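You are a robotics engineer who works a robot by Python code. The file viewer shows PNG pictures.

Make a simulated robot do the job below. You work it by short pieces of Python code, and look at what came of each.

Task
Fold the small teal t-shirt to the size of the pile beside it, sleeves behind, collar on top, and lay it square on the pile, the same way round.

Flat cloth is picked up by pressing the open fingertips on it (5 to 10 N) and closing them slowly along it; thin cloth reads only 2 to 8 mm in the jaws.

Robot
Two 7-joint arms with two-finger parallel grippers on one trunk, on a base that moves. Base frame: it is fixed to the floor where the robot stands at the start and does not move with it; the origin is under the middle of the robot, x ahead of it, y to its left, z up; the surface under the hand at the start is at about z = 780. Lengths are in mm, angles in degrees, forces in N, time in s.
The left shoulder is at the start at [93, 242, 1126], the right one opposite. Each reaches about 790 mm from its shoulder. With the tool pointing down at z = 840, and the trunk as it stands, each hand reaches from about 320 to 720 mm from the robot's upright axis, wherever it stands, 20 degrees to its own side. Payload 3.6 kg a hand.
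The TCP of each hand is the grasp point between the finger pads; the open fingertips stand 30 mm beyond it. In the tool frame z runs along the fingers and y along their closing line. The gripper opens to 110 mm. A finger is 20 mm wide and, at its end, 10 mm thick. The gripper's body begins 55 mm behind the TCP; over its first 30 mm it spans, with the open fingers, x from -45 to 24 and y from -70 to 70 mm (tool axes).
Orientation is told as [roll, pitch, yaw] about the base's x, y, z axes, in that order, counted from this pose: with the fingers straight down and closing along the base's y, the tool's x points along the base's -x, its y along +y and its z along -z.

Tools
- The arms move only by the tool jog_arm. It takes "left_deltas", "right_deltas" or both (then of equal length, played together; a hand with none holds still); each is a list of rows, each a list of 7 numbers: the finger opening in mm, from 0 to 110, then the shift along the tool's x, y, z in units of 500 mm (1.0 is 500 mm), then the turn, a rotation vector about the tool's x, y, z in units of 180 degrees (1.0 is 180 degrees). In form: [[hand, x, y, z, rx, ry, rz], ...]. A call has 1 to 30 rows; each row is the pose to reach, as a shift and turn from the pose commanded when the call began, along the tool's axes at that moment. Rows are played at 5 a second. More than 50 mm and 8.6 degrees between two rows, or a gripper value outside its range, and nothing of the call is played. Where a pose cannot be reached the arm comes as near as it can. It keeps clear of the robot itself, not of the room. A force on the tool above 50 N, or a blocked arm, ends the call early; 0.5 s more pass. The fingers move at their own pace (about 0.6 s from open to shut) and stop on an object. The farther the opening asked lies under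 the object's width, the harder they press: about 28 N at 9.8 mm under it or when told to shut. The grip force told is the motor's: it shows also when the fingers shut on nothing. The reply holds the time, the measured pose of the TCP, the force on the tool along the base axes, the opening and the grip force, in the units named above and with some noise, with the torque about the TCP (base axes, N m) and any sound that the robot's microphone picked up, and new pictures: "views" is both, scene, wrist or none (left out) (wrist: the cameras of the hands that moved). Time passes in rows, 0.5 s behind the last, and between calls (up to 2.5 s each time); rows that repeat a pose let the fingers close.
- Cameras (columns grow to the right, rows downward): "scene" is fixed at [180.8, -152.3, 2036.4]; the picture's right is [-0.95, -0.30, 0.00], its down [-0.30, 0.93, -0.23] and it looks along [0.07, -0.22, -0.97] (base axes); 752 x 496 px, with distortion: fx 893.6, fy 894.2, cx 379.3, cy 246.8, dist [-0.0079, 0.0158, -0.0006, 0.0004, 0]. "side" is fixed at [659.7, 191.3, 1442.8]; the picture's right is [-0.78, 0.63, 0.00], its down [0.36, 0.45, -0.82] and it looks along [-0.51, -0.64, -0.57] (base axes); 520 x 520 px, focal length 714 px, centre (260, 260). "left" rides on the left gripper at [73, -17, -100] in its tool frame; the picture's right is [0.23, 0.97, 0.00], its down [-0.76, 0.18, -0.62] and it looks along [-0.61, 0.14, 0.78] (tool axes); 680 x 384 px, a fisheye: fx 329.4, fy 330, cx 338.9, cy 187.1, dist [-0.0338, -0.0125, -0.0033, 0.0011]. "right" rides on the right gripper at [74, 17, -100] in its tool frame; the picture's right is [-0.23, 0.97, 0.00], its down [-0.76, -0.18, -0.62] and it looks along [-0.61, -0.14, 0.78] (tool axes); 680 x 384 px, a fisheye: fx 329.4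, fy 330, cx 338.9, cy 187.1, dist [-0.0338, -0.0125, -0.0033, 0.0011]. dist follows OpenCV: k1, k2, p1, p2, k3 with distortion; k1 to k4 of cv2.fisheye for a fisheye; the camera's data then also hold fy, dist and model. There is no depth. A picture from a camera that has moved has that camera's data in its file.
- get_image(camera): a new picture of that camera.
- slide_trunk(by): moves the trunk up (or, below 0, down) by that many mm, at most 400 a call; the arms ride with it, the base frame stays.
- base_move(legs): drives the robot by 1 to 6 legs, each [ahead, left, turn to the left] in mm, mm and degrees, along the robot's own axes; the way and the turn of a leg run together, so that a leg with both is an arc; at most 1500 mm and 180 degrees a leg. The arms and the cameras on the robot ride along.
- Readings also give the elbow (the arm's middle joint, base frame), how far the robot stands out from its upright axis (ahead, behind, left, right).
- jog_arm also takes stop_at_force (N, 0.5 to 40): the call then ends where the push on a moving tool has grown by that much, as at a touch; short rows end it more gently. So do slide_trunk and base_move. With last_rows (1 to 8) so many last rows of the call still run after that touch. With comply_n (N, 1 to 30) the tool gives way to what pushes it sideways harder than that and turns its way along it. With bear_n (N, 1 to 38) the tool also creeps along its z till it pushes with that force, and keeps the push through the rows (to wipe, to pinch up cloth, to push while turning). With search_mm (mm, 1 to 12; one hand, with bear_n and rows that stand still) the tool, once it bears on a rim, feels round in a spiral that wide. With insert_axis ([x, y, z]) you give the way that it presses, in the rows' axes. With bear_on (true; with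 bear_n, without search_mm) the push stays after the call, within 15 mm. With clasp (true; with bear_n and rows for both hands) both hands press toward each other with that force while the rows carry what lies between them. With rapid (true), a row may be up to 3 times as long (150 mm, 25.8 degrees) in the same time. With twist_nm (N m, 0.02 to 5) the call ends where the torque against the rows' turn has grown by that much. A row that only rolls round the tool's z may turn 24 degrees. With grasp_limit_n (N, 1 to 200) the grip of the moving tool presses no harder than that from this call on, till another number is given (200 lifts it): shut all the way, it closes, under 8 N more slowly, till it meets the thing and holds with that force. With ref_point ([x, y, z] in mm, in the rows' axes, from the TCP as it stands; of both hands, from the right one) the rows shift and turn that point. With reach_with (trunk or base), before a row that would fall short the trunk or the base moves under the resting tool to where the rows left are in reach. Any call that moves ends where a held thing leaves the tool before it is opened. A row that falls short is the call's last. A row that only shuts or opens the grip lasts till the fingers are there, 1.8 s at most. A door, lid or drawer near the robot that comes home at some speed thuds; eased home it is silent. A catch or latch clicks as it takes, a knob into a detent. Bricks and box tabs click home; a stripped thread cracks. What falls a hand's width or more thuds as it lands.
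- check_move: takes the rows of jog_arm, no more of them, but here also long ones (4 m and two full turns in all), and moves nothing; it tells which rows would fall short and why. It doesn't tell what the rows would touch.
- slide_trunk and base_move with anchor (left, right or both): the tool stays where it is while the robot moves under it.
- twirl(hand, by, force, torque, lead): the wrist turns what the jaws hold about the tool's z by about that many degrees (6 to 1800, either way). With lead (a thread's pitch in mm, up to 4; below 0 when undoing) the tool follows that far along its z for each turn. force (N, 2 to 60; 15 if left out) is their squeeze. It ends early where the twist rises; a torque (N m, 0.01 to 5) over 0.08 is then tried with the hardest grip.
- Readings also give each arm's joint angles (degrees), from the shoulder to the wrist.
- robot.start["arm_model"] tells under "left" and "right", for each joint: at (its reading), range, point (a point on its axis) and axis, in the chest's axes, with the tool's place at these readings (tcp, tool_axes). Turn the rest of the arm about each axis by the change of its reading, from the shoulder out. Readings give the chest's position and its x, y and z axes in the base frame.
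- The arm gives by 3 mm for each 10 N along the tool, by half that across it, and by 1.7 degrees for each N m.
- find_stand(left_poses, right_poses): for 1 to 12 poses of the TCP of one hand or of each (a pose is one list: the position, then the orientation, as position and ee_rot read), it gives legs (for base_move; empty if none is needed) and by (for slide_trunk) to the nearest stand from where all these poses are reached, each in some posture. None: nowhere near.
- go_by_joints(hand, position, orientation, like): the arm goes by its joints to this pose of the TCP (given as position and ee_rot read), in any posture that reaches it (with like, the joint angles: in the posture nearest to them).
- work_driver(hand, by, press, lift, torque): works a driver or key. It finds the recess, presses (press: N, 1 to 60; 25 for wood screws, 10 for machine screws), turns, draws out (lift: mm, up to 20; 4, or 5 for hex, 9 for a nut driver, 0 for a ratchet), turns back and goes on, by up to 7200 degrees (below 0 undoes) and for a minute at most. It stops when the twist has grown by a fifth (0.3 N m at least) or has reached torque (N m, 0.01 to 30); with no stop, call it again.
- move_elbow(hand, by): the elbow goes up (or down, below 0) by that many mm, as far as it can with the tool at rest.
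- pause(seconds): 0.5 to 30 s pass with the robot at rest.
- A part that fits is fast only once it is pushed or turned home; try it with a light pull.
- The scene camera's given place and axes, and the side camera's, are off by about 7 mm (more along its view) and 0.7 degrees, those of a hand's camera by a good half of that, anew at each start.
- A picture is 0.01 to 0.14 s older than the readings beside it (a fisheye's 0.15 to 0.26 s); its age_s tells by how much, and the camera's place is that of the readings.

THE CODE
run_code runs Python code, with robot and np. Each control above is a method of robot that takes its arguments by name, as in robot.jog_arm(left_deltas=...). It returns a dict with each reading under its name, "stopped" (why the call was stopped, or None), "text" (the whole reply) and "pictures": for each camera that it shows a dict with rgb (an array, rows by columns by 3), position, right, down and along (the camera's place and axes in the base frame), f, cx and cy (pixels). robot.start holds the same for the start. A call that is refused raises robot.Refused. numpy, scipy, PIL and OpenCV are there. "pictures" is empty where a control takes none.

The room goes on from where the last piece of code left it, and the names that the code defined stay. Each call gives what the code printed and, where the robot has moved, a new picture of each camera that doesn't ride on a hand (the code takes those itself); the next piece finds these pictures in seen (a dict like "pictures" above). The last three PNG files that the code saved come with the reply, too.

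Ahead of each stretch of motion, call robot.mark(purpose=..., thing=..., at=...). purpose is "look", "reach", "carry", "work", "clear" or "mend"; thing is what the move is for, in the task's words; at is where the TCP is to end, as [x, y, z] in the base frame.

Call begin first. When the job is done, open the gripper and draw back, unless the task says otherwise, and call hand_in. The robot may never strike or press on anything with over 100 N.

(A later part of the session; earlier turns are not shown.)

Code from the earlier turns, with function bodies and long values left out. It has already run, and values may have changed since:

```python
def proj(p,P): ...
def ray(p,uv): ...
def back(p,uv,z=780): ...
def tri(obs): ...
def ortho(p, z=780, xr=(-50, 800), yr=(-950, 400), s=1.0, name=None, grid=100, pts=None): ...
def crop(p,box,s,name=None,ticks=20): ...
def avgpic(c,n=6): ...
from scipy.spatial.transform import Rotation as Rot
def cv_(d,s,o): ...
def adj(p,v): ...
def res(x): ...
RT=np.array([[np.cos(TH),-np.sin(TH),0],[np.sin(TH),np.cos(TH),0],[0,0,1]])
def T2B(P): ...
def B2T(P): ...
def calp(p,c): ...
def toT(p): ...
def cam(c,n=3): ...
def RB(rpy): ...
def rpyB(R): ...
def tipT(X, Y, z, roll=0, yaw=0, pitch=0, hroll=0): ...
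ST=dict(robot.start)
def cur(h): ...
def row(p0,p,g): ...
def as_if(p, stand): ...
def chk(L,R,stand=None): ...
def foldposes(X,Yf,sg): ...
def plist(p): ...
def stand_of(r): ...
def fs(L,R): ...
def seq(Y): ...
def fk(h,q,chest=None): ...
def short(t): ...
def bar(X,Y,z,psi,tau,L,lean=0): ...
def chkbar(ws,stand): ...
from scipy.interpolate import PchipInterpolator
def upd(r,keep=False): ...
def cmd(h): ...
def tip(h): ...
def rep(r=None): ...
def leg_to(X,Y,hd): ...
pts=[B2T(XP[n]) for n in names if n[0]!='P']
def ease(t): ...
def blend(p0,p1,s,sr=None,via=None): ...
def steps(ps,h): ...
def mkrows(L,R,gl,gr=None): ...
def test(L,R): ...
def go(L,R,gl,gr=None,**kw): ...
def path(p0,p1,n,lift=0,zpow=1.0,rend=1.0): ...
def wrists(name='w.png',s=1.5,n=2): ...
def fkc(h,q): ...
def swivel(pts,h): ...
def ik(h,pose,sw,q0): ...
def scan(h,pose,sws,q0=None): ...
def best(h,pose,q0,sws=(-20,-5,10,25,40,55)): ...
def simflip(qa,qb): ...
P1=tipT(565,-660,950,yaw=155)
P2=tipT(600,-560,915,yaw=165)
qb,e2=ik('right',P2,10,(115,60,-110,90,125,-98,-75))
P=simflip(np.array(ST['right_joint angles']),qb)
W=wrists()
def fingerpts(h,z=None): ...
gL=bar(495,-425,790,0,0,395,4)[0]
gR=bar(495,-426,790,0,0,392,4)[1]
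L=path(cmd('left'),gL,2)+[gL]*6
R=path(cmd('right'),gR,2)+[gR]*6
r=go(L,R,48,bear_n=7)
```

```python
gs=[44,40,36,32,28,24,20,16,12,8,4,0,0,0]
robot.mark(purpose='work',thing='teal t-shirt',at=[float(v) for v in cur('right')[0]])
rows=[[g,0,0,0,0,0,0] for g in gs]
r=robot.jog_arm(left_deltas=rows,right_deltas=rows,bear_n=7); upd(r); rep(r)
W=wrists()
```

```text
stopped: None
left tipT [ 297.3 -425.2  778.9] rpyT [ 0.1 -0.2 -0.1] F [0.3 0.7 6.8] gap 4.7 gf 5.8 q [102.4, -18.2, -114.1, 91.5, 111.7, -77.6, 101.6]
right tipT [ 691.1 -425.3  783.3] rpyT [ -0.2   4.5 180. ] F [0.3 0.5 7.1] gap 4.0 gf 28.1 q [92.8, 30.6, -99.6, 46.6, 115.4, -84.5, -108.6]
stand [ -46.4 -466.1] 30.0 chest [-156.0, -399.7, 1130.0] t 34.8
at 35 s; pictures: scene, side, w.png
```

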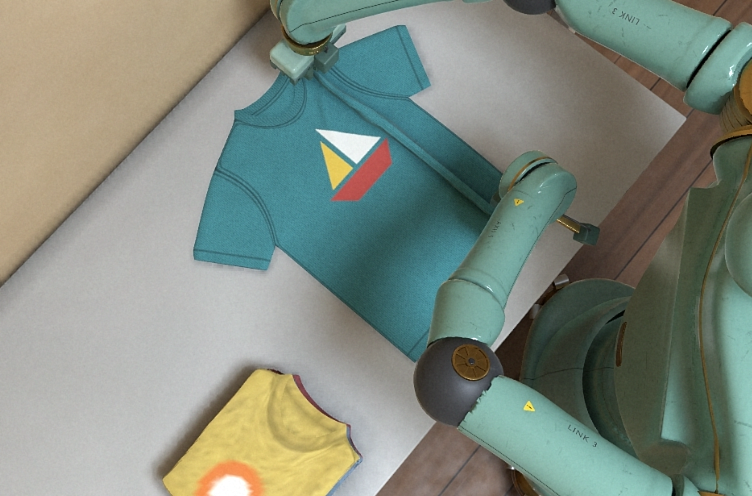

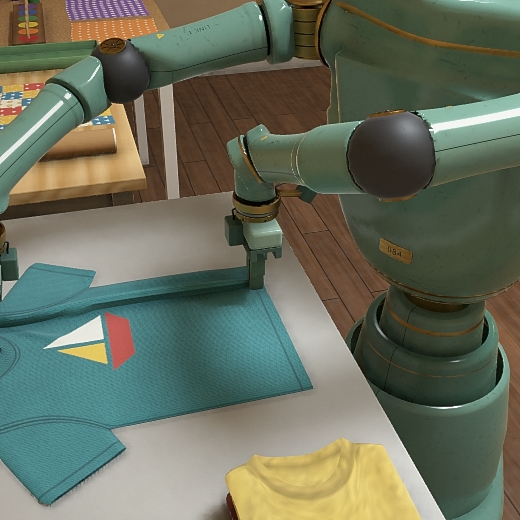

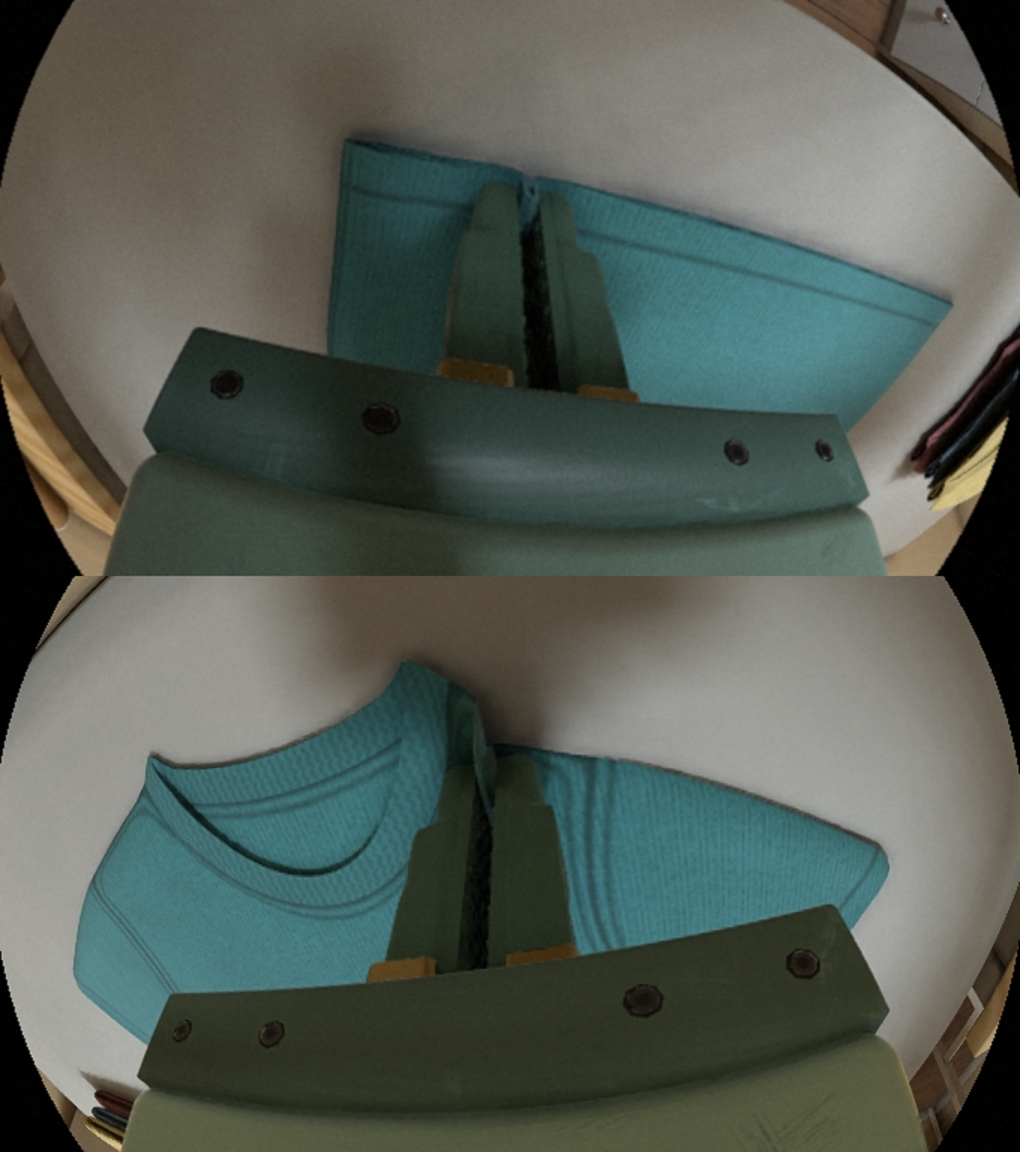

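```python
Wl=avgpic('left',6); crop(Wl,(220,70,440,190),6,'c1.png')
Wr=avgpic('right',6); crop(Wr,(220,40,440,190),6,'c2.png')
print(r['text'])
r=robot.pause(seconds=0.5); upd(r); rep(r)
```

```text
time_s: 34.8
left_position: [106.5, -507.7, 808.9]
left_ee_rot: [0.1, -0.2, -23.2]
left_force: [0.5, 0.5, 6.8]
left_mean force: [0.25, 0.28, 7.0]
left_torque: [0.07, 0.03, -0.01]
left_finger_gap: 4.7
left_gripper_force: 5.8
left_joint angles: [102.4, -18.2, -114.1, 91.5, 111.7, -77.6, 101.6]
left_elbow: [136.0, -246.0, 1118.1]
right_position: [466.6, -661.5, 813.2]
right_ee_rot: [-0.2, 4.5, 156.9]
right_force: [0.5, 0.3, 7.1]
right_mean force: [-0.19, 0.03, 7.08]
right_torque: [-0.05, 0.03, -0.01]
right_finger_gap: 4.0
right_gripper_force: 28.1
right_joint angles: [92.8, 30.6, -99.6, 46.6, 115.4, -84.5, -108.6]
right_elbow: [184.9, -738.1, 1078.1]
left joints allow a turn about the tool's z of: [280.0, -70.0]
right joints allow a turn about the tool's z of: [290.0, -60.0]
trunk travel left (down, up): [-243.0, 520.0]
robot x, y, heading: [-225.5, -410.5, 6.9]
stands out: [730.0, 300.0, 310.0, 440.0]
chest position: [-156.0, -399.7, 1130.0]
chest axes: [[0.9724, 0.1155, -0.2029], [-0.1181, 0.993, -0.0003], [0.2015, 0.0243, 0.9792]]
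stopped: None
left tipT [ 297.3 -425.2  778.9] rpyT [ 0.1 -0.2 -0.1] F [0.1 0.6 6.8] gap 4.7 gf 6.2 q [102.4, -18.2, -114.1, 91.5, 111.7, -77.6, 101.6]
right tipT [ 691.1 -425.3  783.3] rpyT [ -0.2   4.5 180. ] F [0.3 0.5 7.2] gap 4.0 gf 28.4 q [92.8, 30.6, -99.6, 46.6, 115.4, -84.5, -108.7]
stand [ -46.4 -466.1] 30.0 chest [-156.1, -399.7, 1130.0] t 35.3
at 35 s; pictures: scene, side, c1.png, c2.png
```

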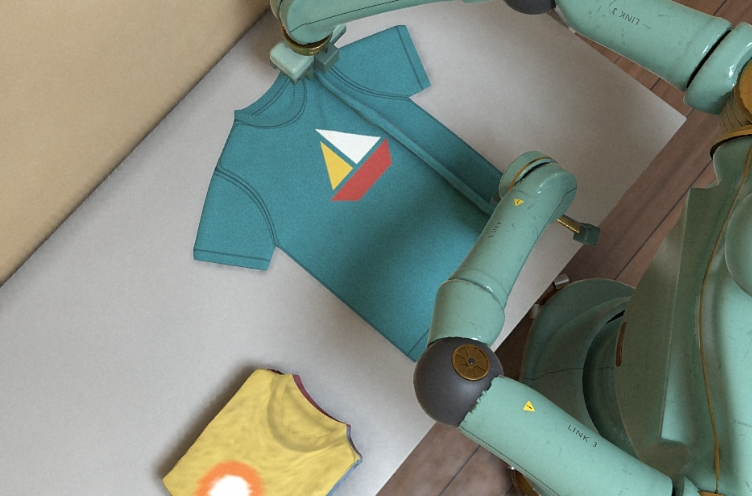

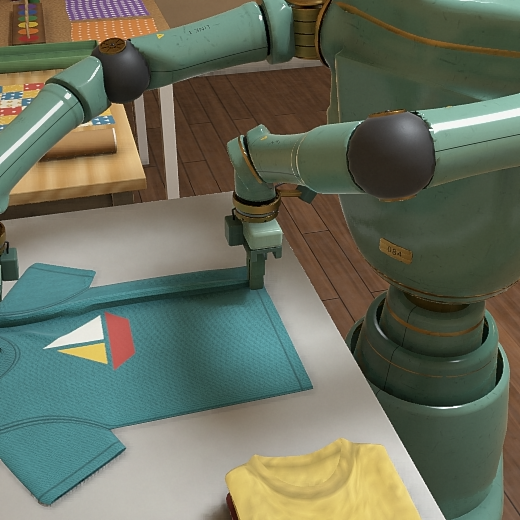

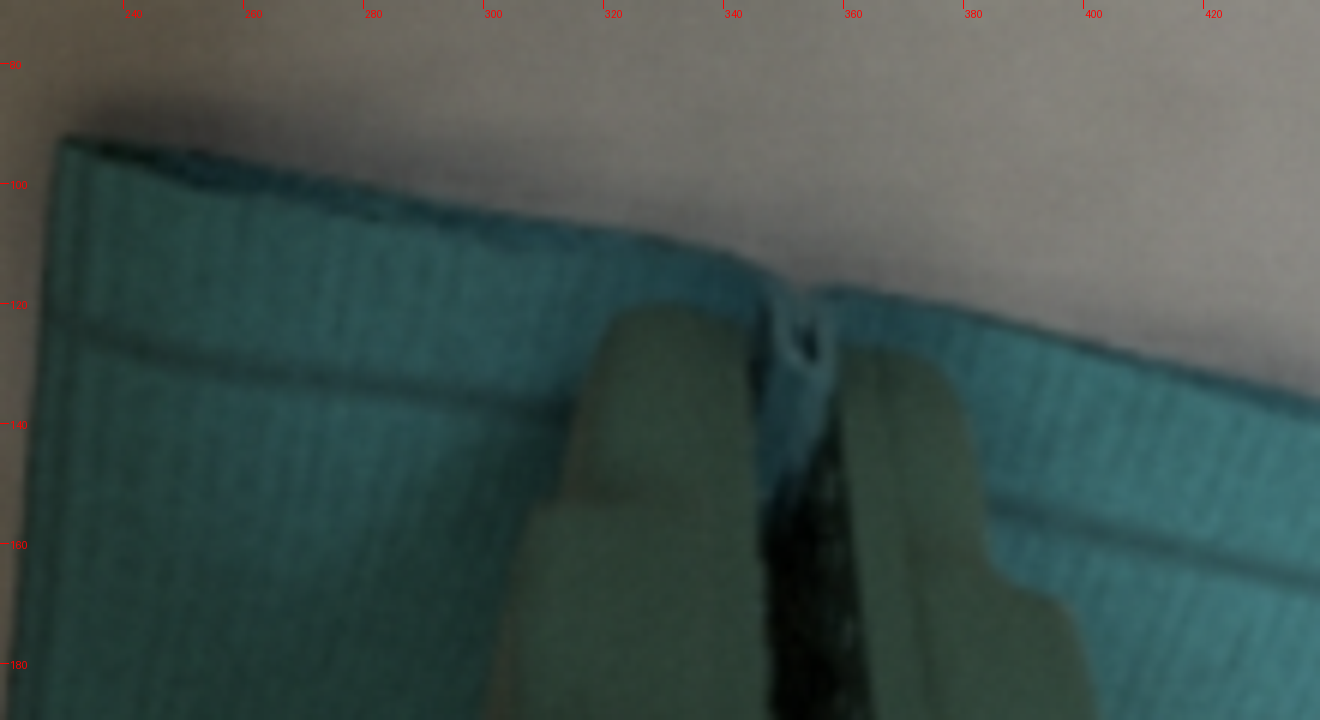

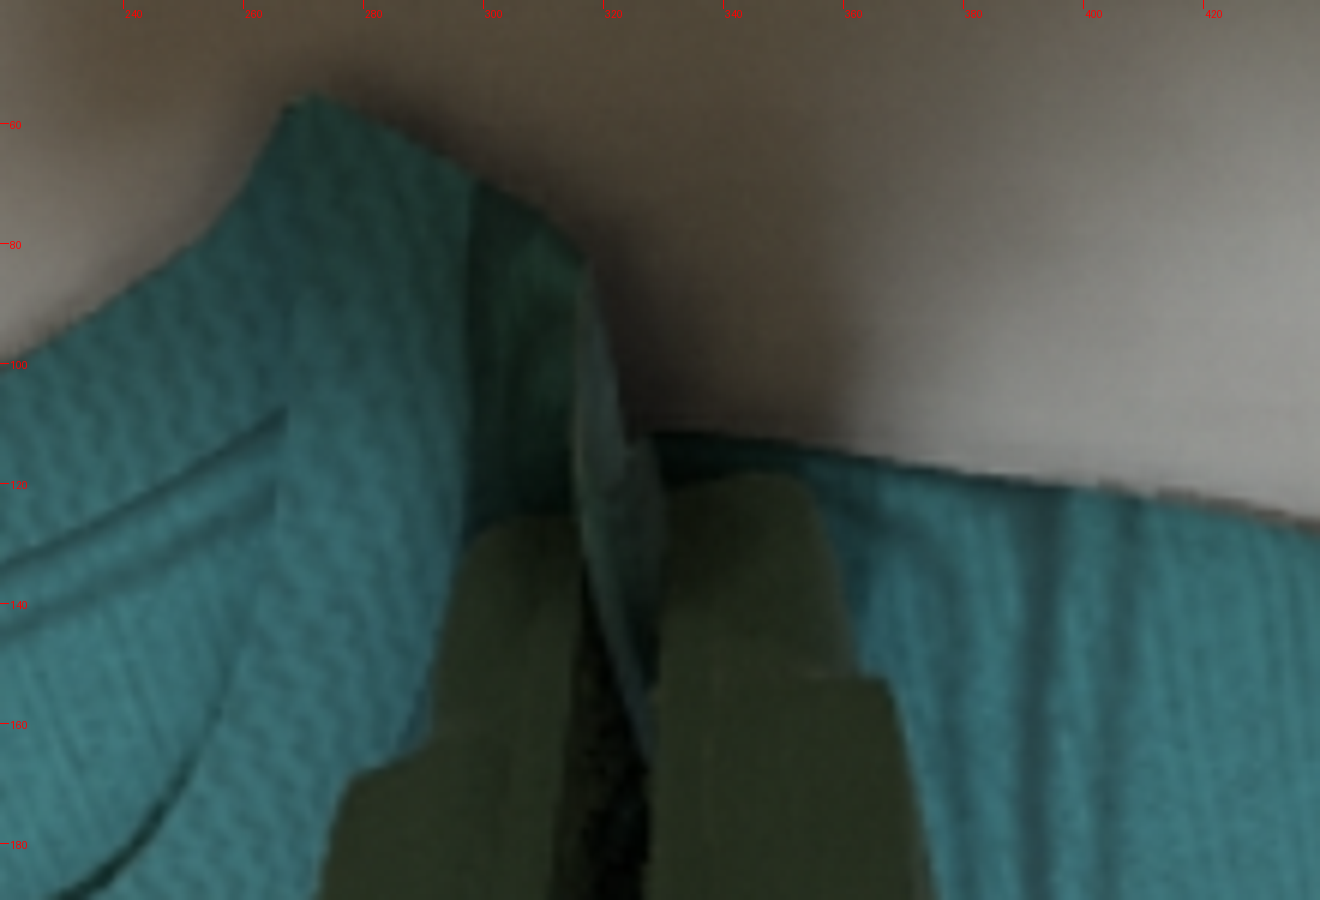

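```python
def barpath(ws,n,e0=True,e1=True):
    ws=np.array(ws,float)
    d=np.linalg.norm(np.diff(ws[:,:3],axis=0),axis=1)+3*np.abs(np.diff(ws[:,3]))+np.abs(np.diff(ws[:,4]))
    s=np.r_[0,np.cumsum(d)]; f=PchipInterpolator(s/s[-1],ws,axis=0)
    t=np.linspace(0,1,201); v=np.ones_like(t)
    if e0: v*=np.clip(0.25+t/0.2,0,1)
    if e1: v*=np.clip(0.2+(1-t)/0.25,0,1)
    u=np.cumsum(v); u=(u-u[0])/(u[-1]-u[0])
    return [f(np.interp(i/n,t,u)) for i in range(1,n+1)]
def barrows(ws,n,off=None,**kw):
    ps=[bar(*w) for w in barpath(ws,n,**kw)]
    L=[p[0] for p in ps]; R=[p[1] for p in ps]
    # blend away the difference between where the hands are and the path's start
    s0=bar(*ws[0]); out=[]
    for ps_,h,s in((L,'left',s0[0]),(R,'right',s0[1])):
        d=cmd(h)[0]-s[0]
        out.append([(p[0]+d*(1-(i+1)/n),p[1]) for i,p in enumerate(ps_)])
    return out
ws=[(494.2,-425.2,781,0,0,393.8,4.4),(494,-420,805,0,0,393.8,4),(496,-400,850,-2,2,393.8,3),(500,-378,900,-10,6,393.8,2)]
L,R=barrows(ws,10); test(L,R)
robot.mark(purpose='work',thing='teal t-shirt',at=[float(v) for v in R[-1][0]])
r=go(L,R,0); W=wrists()
```

```text
left 10 max step [17.9  2.3]
right 10 max step [17.2  2.3]
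every row is in reach
stopped: None
left tipT [ 306.1 -344.   897.2] rpyT [  5.9  -0.1 -10. ] F [ 0.7 -0.3 -0.3] gap 4.3 gf 5.4 q [118.1, -5.5, -105.4, 102.5, 127.0, -90.3, 91.1]
right tipT [ 694.1 -412.3  896.6] rpyT [ -5.7   2.  170.1] F [-0.4 -0.1 -0.2] gap 3.7 gf 28.4 q [103.8, 33.9, -97.7, 51.1, 126.1, -96.1, -94.6]
stand [ -46.4 -466.1] 30.0 chest [-155.1, -400.3, 1130.6] t 37.7
at 38 s; pictures: scene, side, w.png
```

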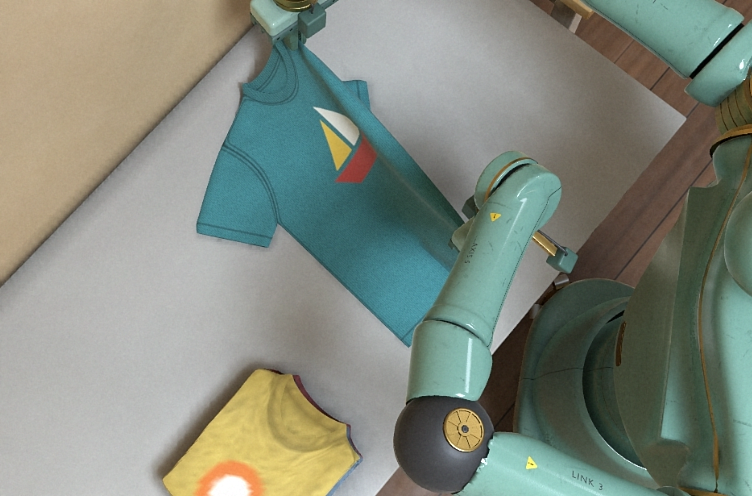

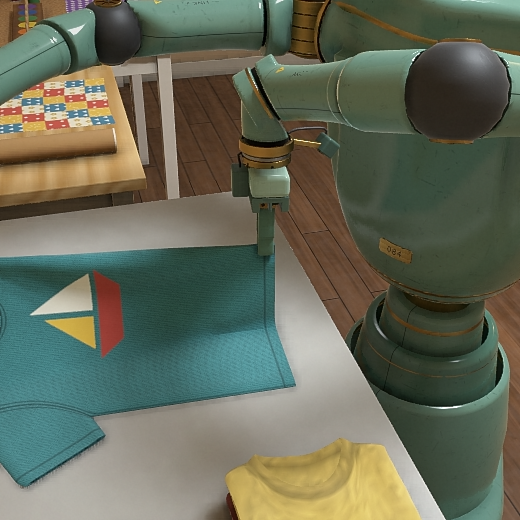

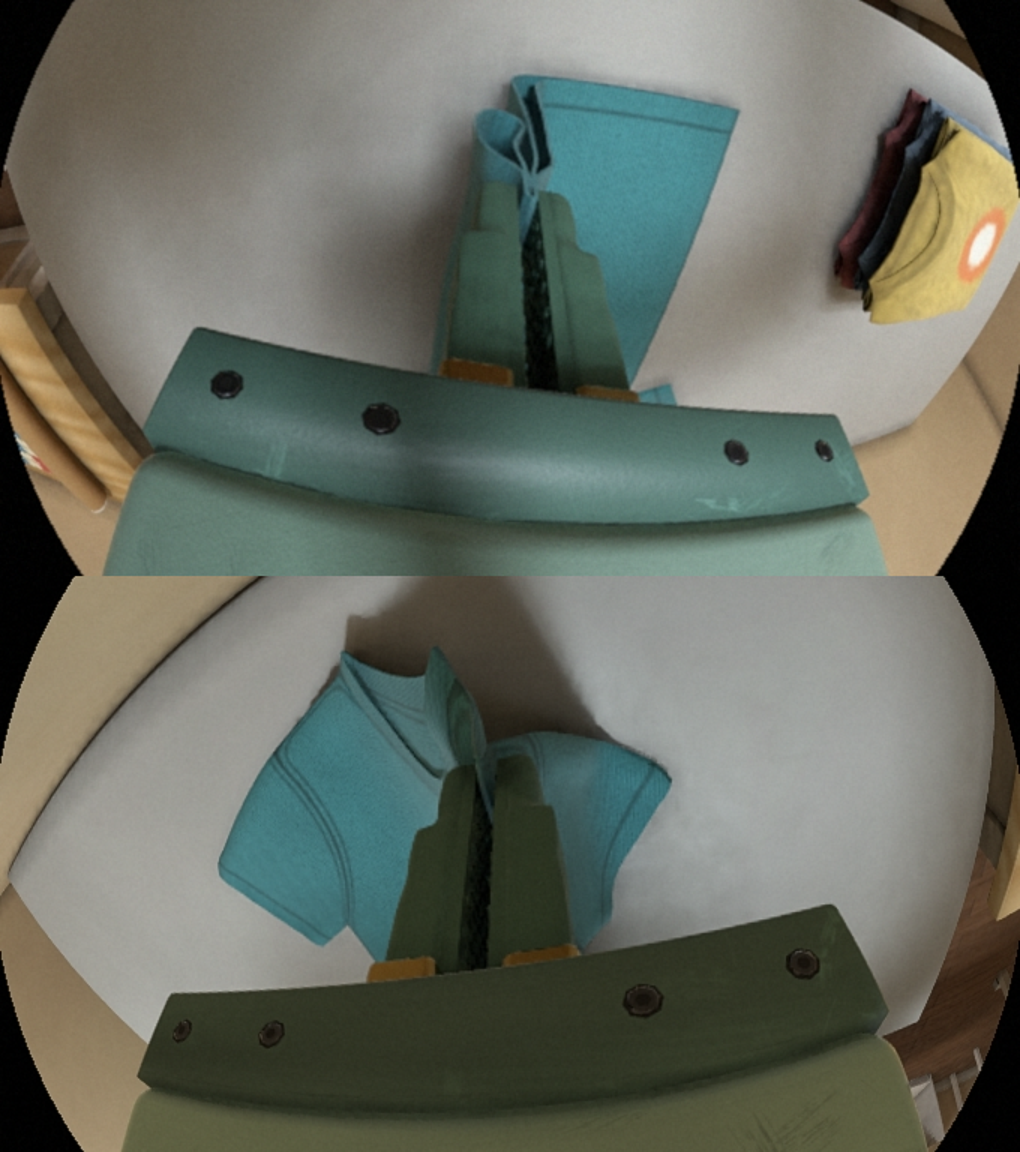

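```python
ws=[(500,-378,897,-10,6,393.8,2),(508,-350,970,-22,12,393.8,1),(525,-315,1055,-42,21,393.8,0),(548,-280,1120,-60,28,393.8,0)]
L,R=barrows(ws,18); test(L,R)
for h,p in(('left',L[-1]),('right',R[-1])): scan(h,p,[-10,5,20])
```

```text
left 18 max step [23.   3.8]
right 18 max step [16.4  3.8]
every row is in reach
-10 [ 113.   16.  -71.   83.  117. -127.   18.] margin 37 err 0.0
5 [ 123.   17.  -86.   83.  120. -112.   11.] margin 40 err 0.0
20 [ 133.   17. -100.   83.  124.  -98.    5.] margin 37 err 0.0
-10 [ 120.   54.  -82.   90.  120. -110.  -19.] margin 44 err 0.0
5 [ 138.   54. -107.   90.  124.  -95.  -26.] margin 32 err 0.0
20 [ 152.   49. -129.   90.  129.  -81.  -33.] margin 18 err 0.0
at 38 s; pictures: scene, side
```

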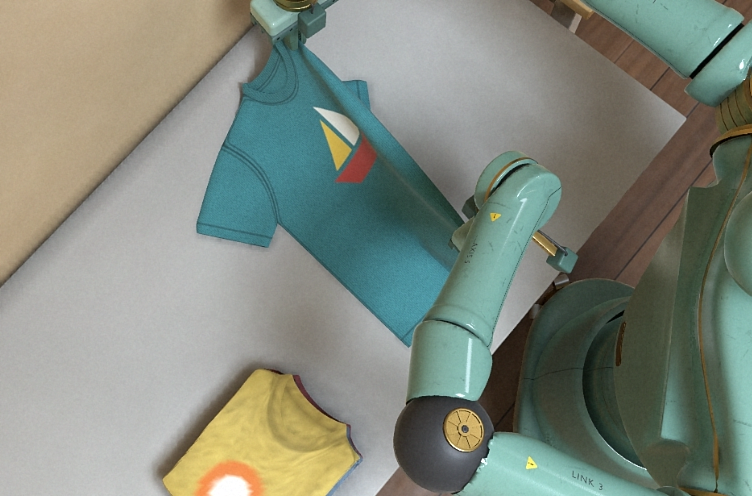

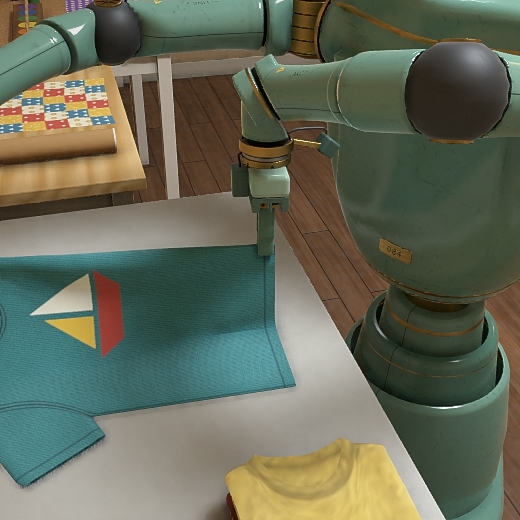

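```python
robot.mark(purpose='work',thing='teal t-shirt',at=[float(v) for v in R[-1][0]])
r=go(L,R,0); W=wrists()
```

```text
stopped: None
left tipT [ 450.  -108.6 1116.5] rpyT [ 28.   -0.  -59.8] F [ 0.4 -0.5  0. ] gap 4.3 gf 5.4 q [120.8, 17.5, -82.6, 82.9, 118.8, -114.8, 12.9]
right tipT [ 647.3 -449.3 1116.2] rpyT [-27.5   0.  120. ] F [-0.4  0.2 -0.6] gap 3.7 gf 27.7 q [133.3, 53.8, -100.9, 90.0, 122.7, -98.9, -24.1]
stand [ -46.4 -466.1] 30.0 chest [-154.9, -400.0, 1129.8] t 42.5
at 43 s; pictures: scene, side, w.png
```

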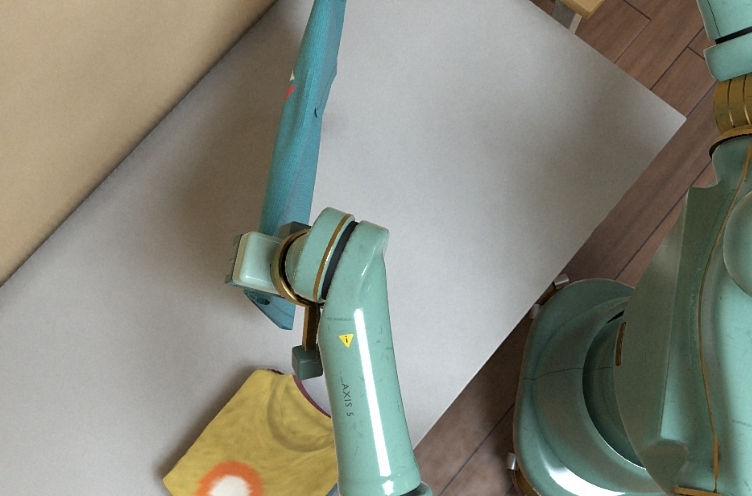

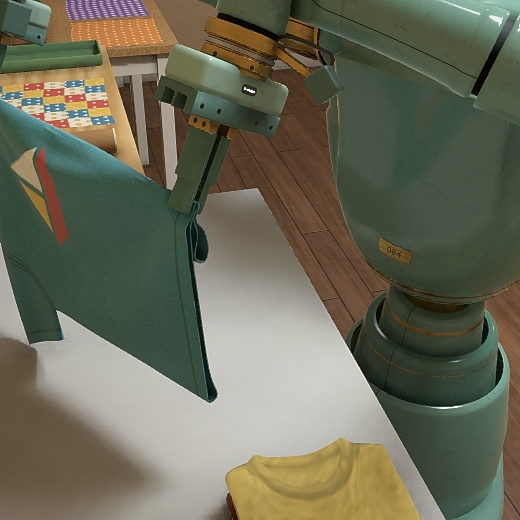

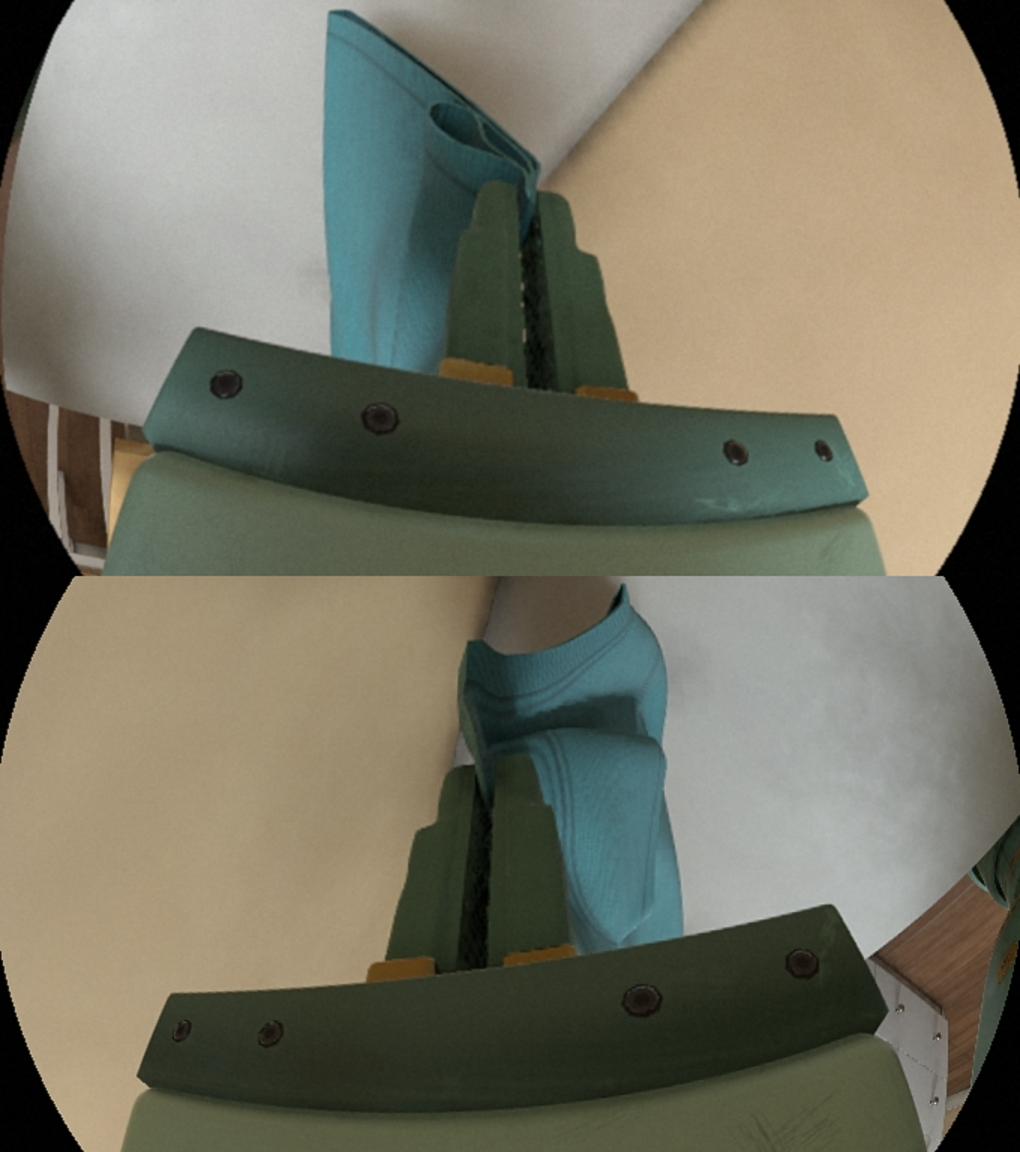

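```python
lg=leg_to(-42,-355,0); print(lg)
robot.mark(purpose='carry',thing='teal t-shirt',at=[float(v) for v in T2B([552,-687,1143])])
r=robot.base_move(legs=[lg]); upd(r); rep(r)
def curbar():
    a,b=tip('left'),tip('right'); c=(a+b)/2; d=a-b
    psi=np.degrees(np.arctan2(-d[1],-d[0])); Rl=Rot.from_euler('z',-psi,degrees=True).as_matrix()@RT.T@cur('left')[1]
    return (c[0],c[1],c[2],psi,rpyB(Rl)[0],np.linalg.norm(d),0)
print(np.round(curbar(),1))
W=wrists()
```

```text
[33.340281505473065, 107.36694371661612, -30.0]
stopped: None
left tipT [ 565.9 -296.1 1116.3] rpyT [ 28.   0. -90.] F [ 0.4 -0.6  0.1] gap 4.3 gf 5.1 q [120.8, 17.5, -82.6, 83.0, 118.8, -114.8, 12.9]
right tipT [ 566.1 -690.1 1116. ] rpyT [-27.5   0.   89.9] F [ 0.1  0.5 -0.2] gap 3.7 gf 28.3 q [133.3, 53.8, -100.9, 89.8, 122.8, -98.9, -24.1]
stand [ -46.9 -352.6] 0.0 chest [-112.5, -336.9, 1129.9] t 45.0
[ 566.  -493.1 1116.2  -90.    28.   394.     0. ]
at 46 s; pictures: scene, side, w.png
```

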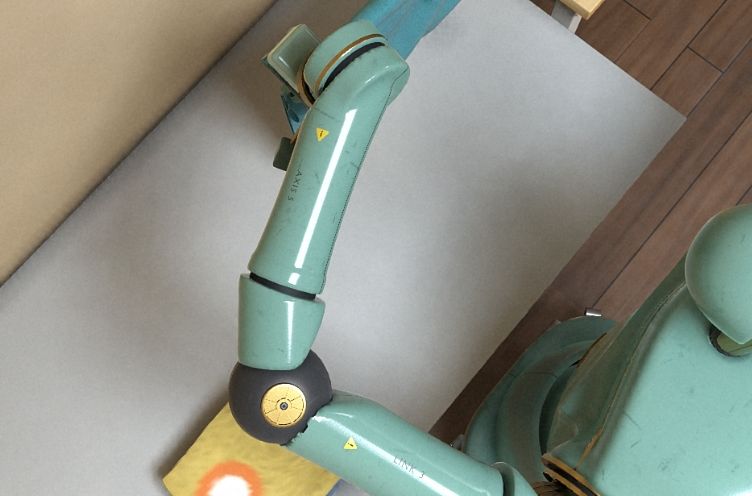

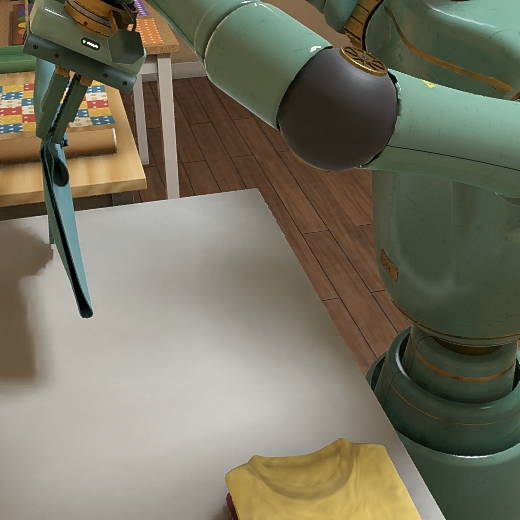

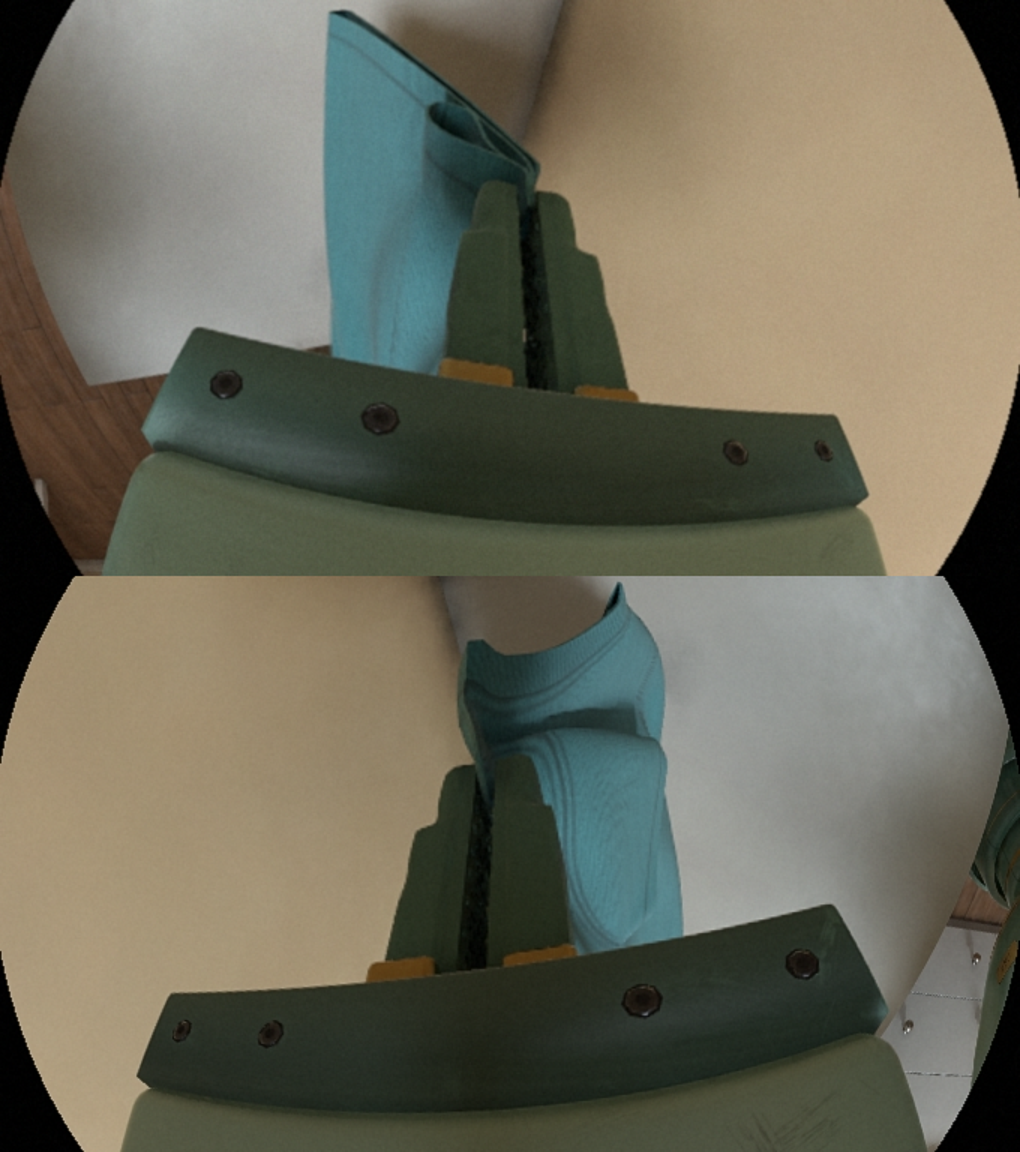

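```python
b0=curbar(); Lb=394
wsA=[b0,(640,-425,1125,-90,32,Lb,0),(712,-353,1122,-90,35,Lb,0)]
wsB=[wsA[-1],(640,-353,1052,-90,35,Lb,0),(545,-353,955,-90,35,Lb,0),(455,-353,868,-90,35,Lb,0),(402,-353,817,-90,35,Lb,0),(372,-353,797,-90,35,Lb,0)]
LA,RA=barrows(wsA,10); pb=[bar(*w) for w in barpath(wsB,20)]
test(LA+[p[0] for p in pb],RA+[p[1] for p in pb])
scan('left',LA[-1],[-10,10],(116,24,-83,59,103,-94,-26)); scan('left',pb[-1][0],[-30,-15,0,15],(46,53,-70,142,51,-110,24))
```

```text
left 30 max step [27.4  0.9]
right 30 max step [27.4  1. ]
every row is in reach
-10 [115.  20. -78.  51. 100. -97. -30.] margin 43 err 0.0
10 [124.  20. -99.  51. 113. -85. -33.] margin 43 err 0.0
-30 [  32.   49.  -54.  142.   50. -113.   15.] margin 2 err 0.0
-15 [  52.   55.  -77.  142.   51. -108.   26.] margin 2 err 0.0
0 [  77.   55. -103.  142.   51. -102.   37.] margin 2 err 0.0
15 [  97.   50. -125.  142.   49.  -95.   48.] margin 2 err 0.0
at 46 s; pictures: scene, side
```

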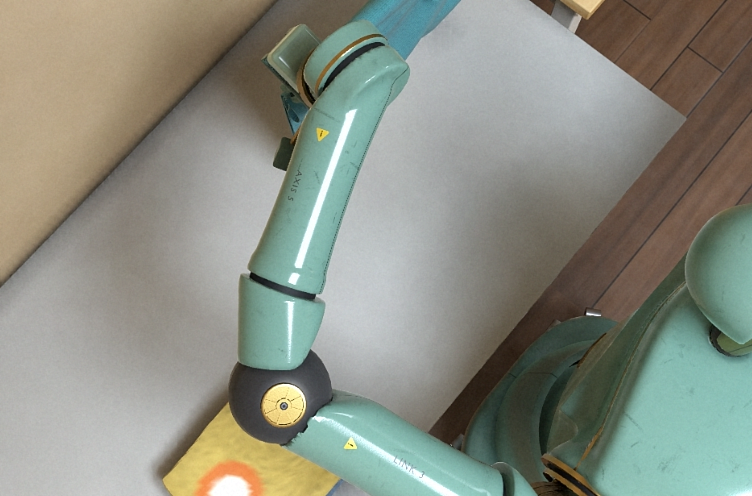

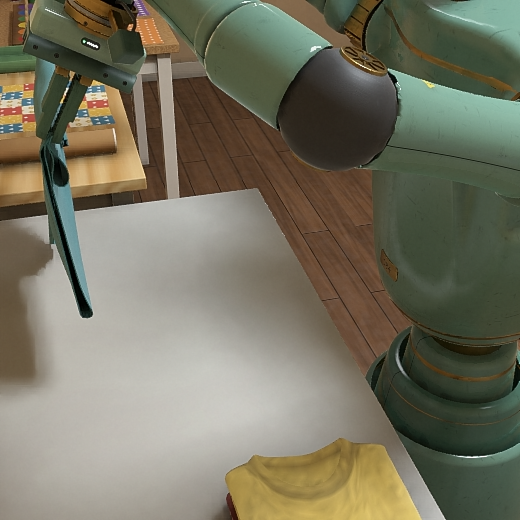

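```python
wsA=[b0,(645,-425,1126,-90,32,Lb,0),(730,-353,1123,-90,35,Lb,0)]
wsB=[wsA[-1],(690,-353,1094,-90,35,Lb,0),(630,-353,1038,-90,35,Lb,0),(545,-353,953,-90,35,Lb,0),(457,-353,866,-90,35,Lb,0),(405,-353,817,-90,35,Lb,0),(372,-353,798,-90,35,Lb,0)]
LA,RA=barrows(wsA,13)
robot.mark(purpose='carry',thing='teal t-shirt',at=[float(v) for v in RA[-1][0]])
r=go(LA,RA,0)
if 'short' not in r['text'] and r['stopped'] is None:
    LB,RB_=barrows(wsB,26)
    robot.mark(purpose='work',thing='teal t-shirt',at=[float(v) for v in RB_[-1][0]])
    r=go(LB,RB_,0)
print([l for l in r['text'].split('\n') if 'short' in l]); W=wrists()
```

```text
stopped: None
left tipT [ 729.5 -155.6 1122.5] rpyT [ 34.7   0.  -90. ] F [-0.1 -0.3 -0.2] gap 4.3 gf 5.0 q [113.8, 14.1, -72.2, 39.4, 96.1, -96.6, -36.7]
right tipT [ 729.4 -550.  1122.8] rpyT [-34.7   0.1  90.1] F [-0.3  0.3 -0.3] gap 3.7 gf 28.7 q [120.6, 13.4, -93.6, 37.8, 111.7, -87.2, -39.4]
stand [ -46.9 -352.8] 0.0 chest [-112.7, -336.8, 1130.0] t 49.3
stopped: None
left tipT [ 371.2 -155.5  798. ] rpyT [ 35.1   0.  -90.2] F [ 0.1 -0.5  0.1] gap 4.3 gf 5.1 q [72.1, 56.1, -97.9, 142.5, 50.7, -102.6, 35.0]
right tipT [ 371.6 -549.9  798.6] rpyT [-35.2   0.2  90.3] F [-0.1  0.8 -0.3] gap 3.7 gf 27.7 q [96.5, 49.0, -124.1, 142.1, 49.9, -95.5, 47.6]
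stand [ -46.9 -352.8] 0.0 chest [-113.0, -336.6, 1130.0] t 55.3
[]
at 56 s; pictures: scene, side, w.png
```

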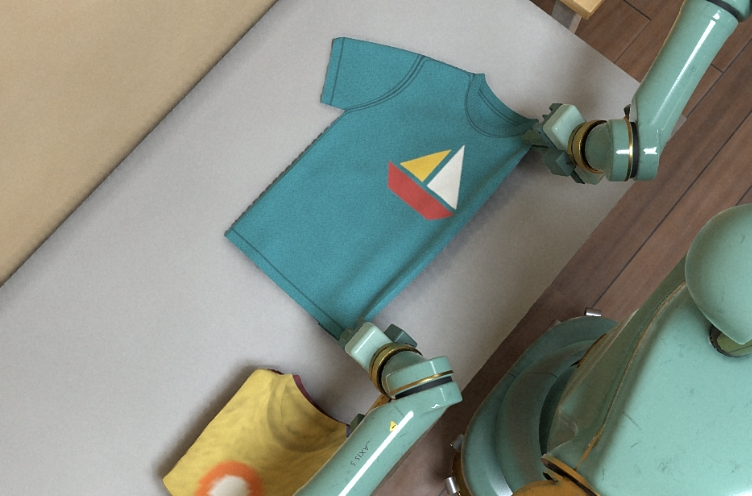

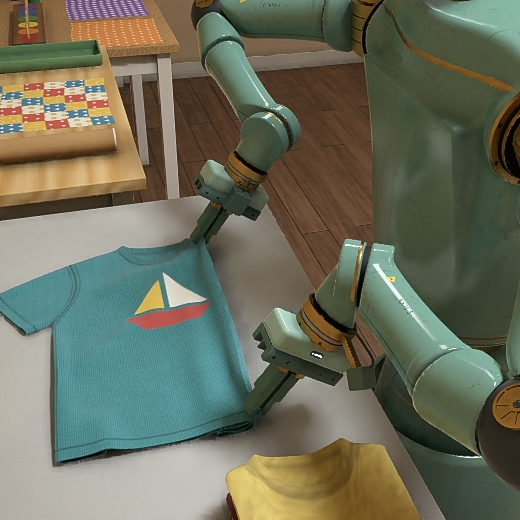

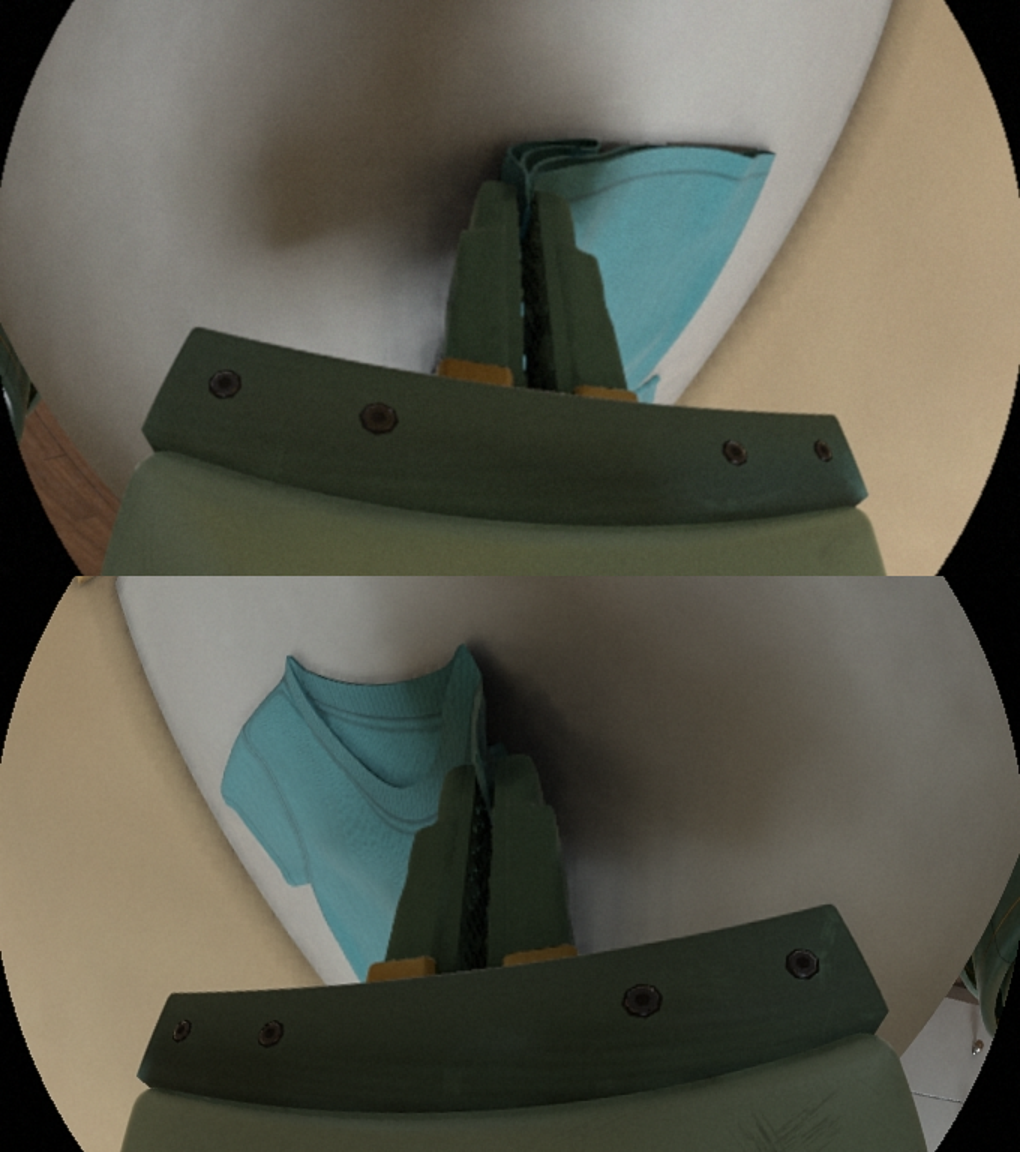

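```python
seqw=[(372,798,35),(371.5,801,35),(370,807,34),(367,817,30),(366,832,24),(372,848,18),(388,861,13),(410,869,9),(432,872,6),(448,872,4),(455,872,3)]
gs=[16,32,48,52,52,52,50,48,48,48,48]; gs=[16,32,48]+[48]*8
ps=[bar(x,-353,z,-90,t,Lb,0) for x,z,t in seqw]; L=[p[0] for p in ps]; R=[p[1] for p in ps]; test(L,R)
robot.mark(purpose='clear',thing='teal t-shirt',at=[float(v) for v in R[-1][0]])
r=go(L,R,gs); print([l for l in r['text'].split('\n') if 'short' in l]); W=wrists()
kw=dict(xr=(280,760),yr=(-660,-60),s=2,grid=50)
ortho(cam('scene'),z=788,name='o1.png',**kw);ortho(cam('side'),z=788,name='o2.png',**kw);
```

```text
left 11 max step [25.5  6. ]
right 11 max step [25.5  6. ]
every row is in reach
stopped: None
left tipT [ 454.8 -155.3  872.2] rpyT [  2.8  -0.1 -89.9] F [-0.1 -0.3 -0.2] gap 48.0 gf 0.1 q [93.9, 45.5, -86.3, 108.4, 116.0, -107.5, 7.5]
right tipT [ 455.1 -549.5  872.5] rpyT [-3.  -0.1 90.1] F [-0.4  0.2 -0.1] gap 47.7 gf 0.1 q [114.6, 41.6, -112.8, 107.9, 117.2, -85.8, -1.1]
stand [ -46.9 -352.8] 0.0 chest [-112.8, -336.6, 1130.4] t 58.4
[]
at 58 s; pictures: scene, side, w.png, o1.png, o2.png
```

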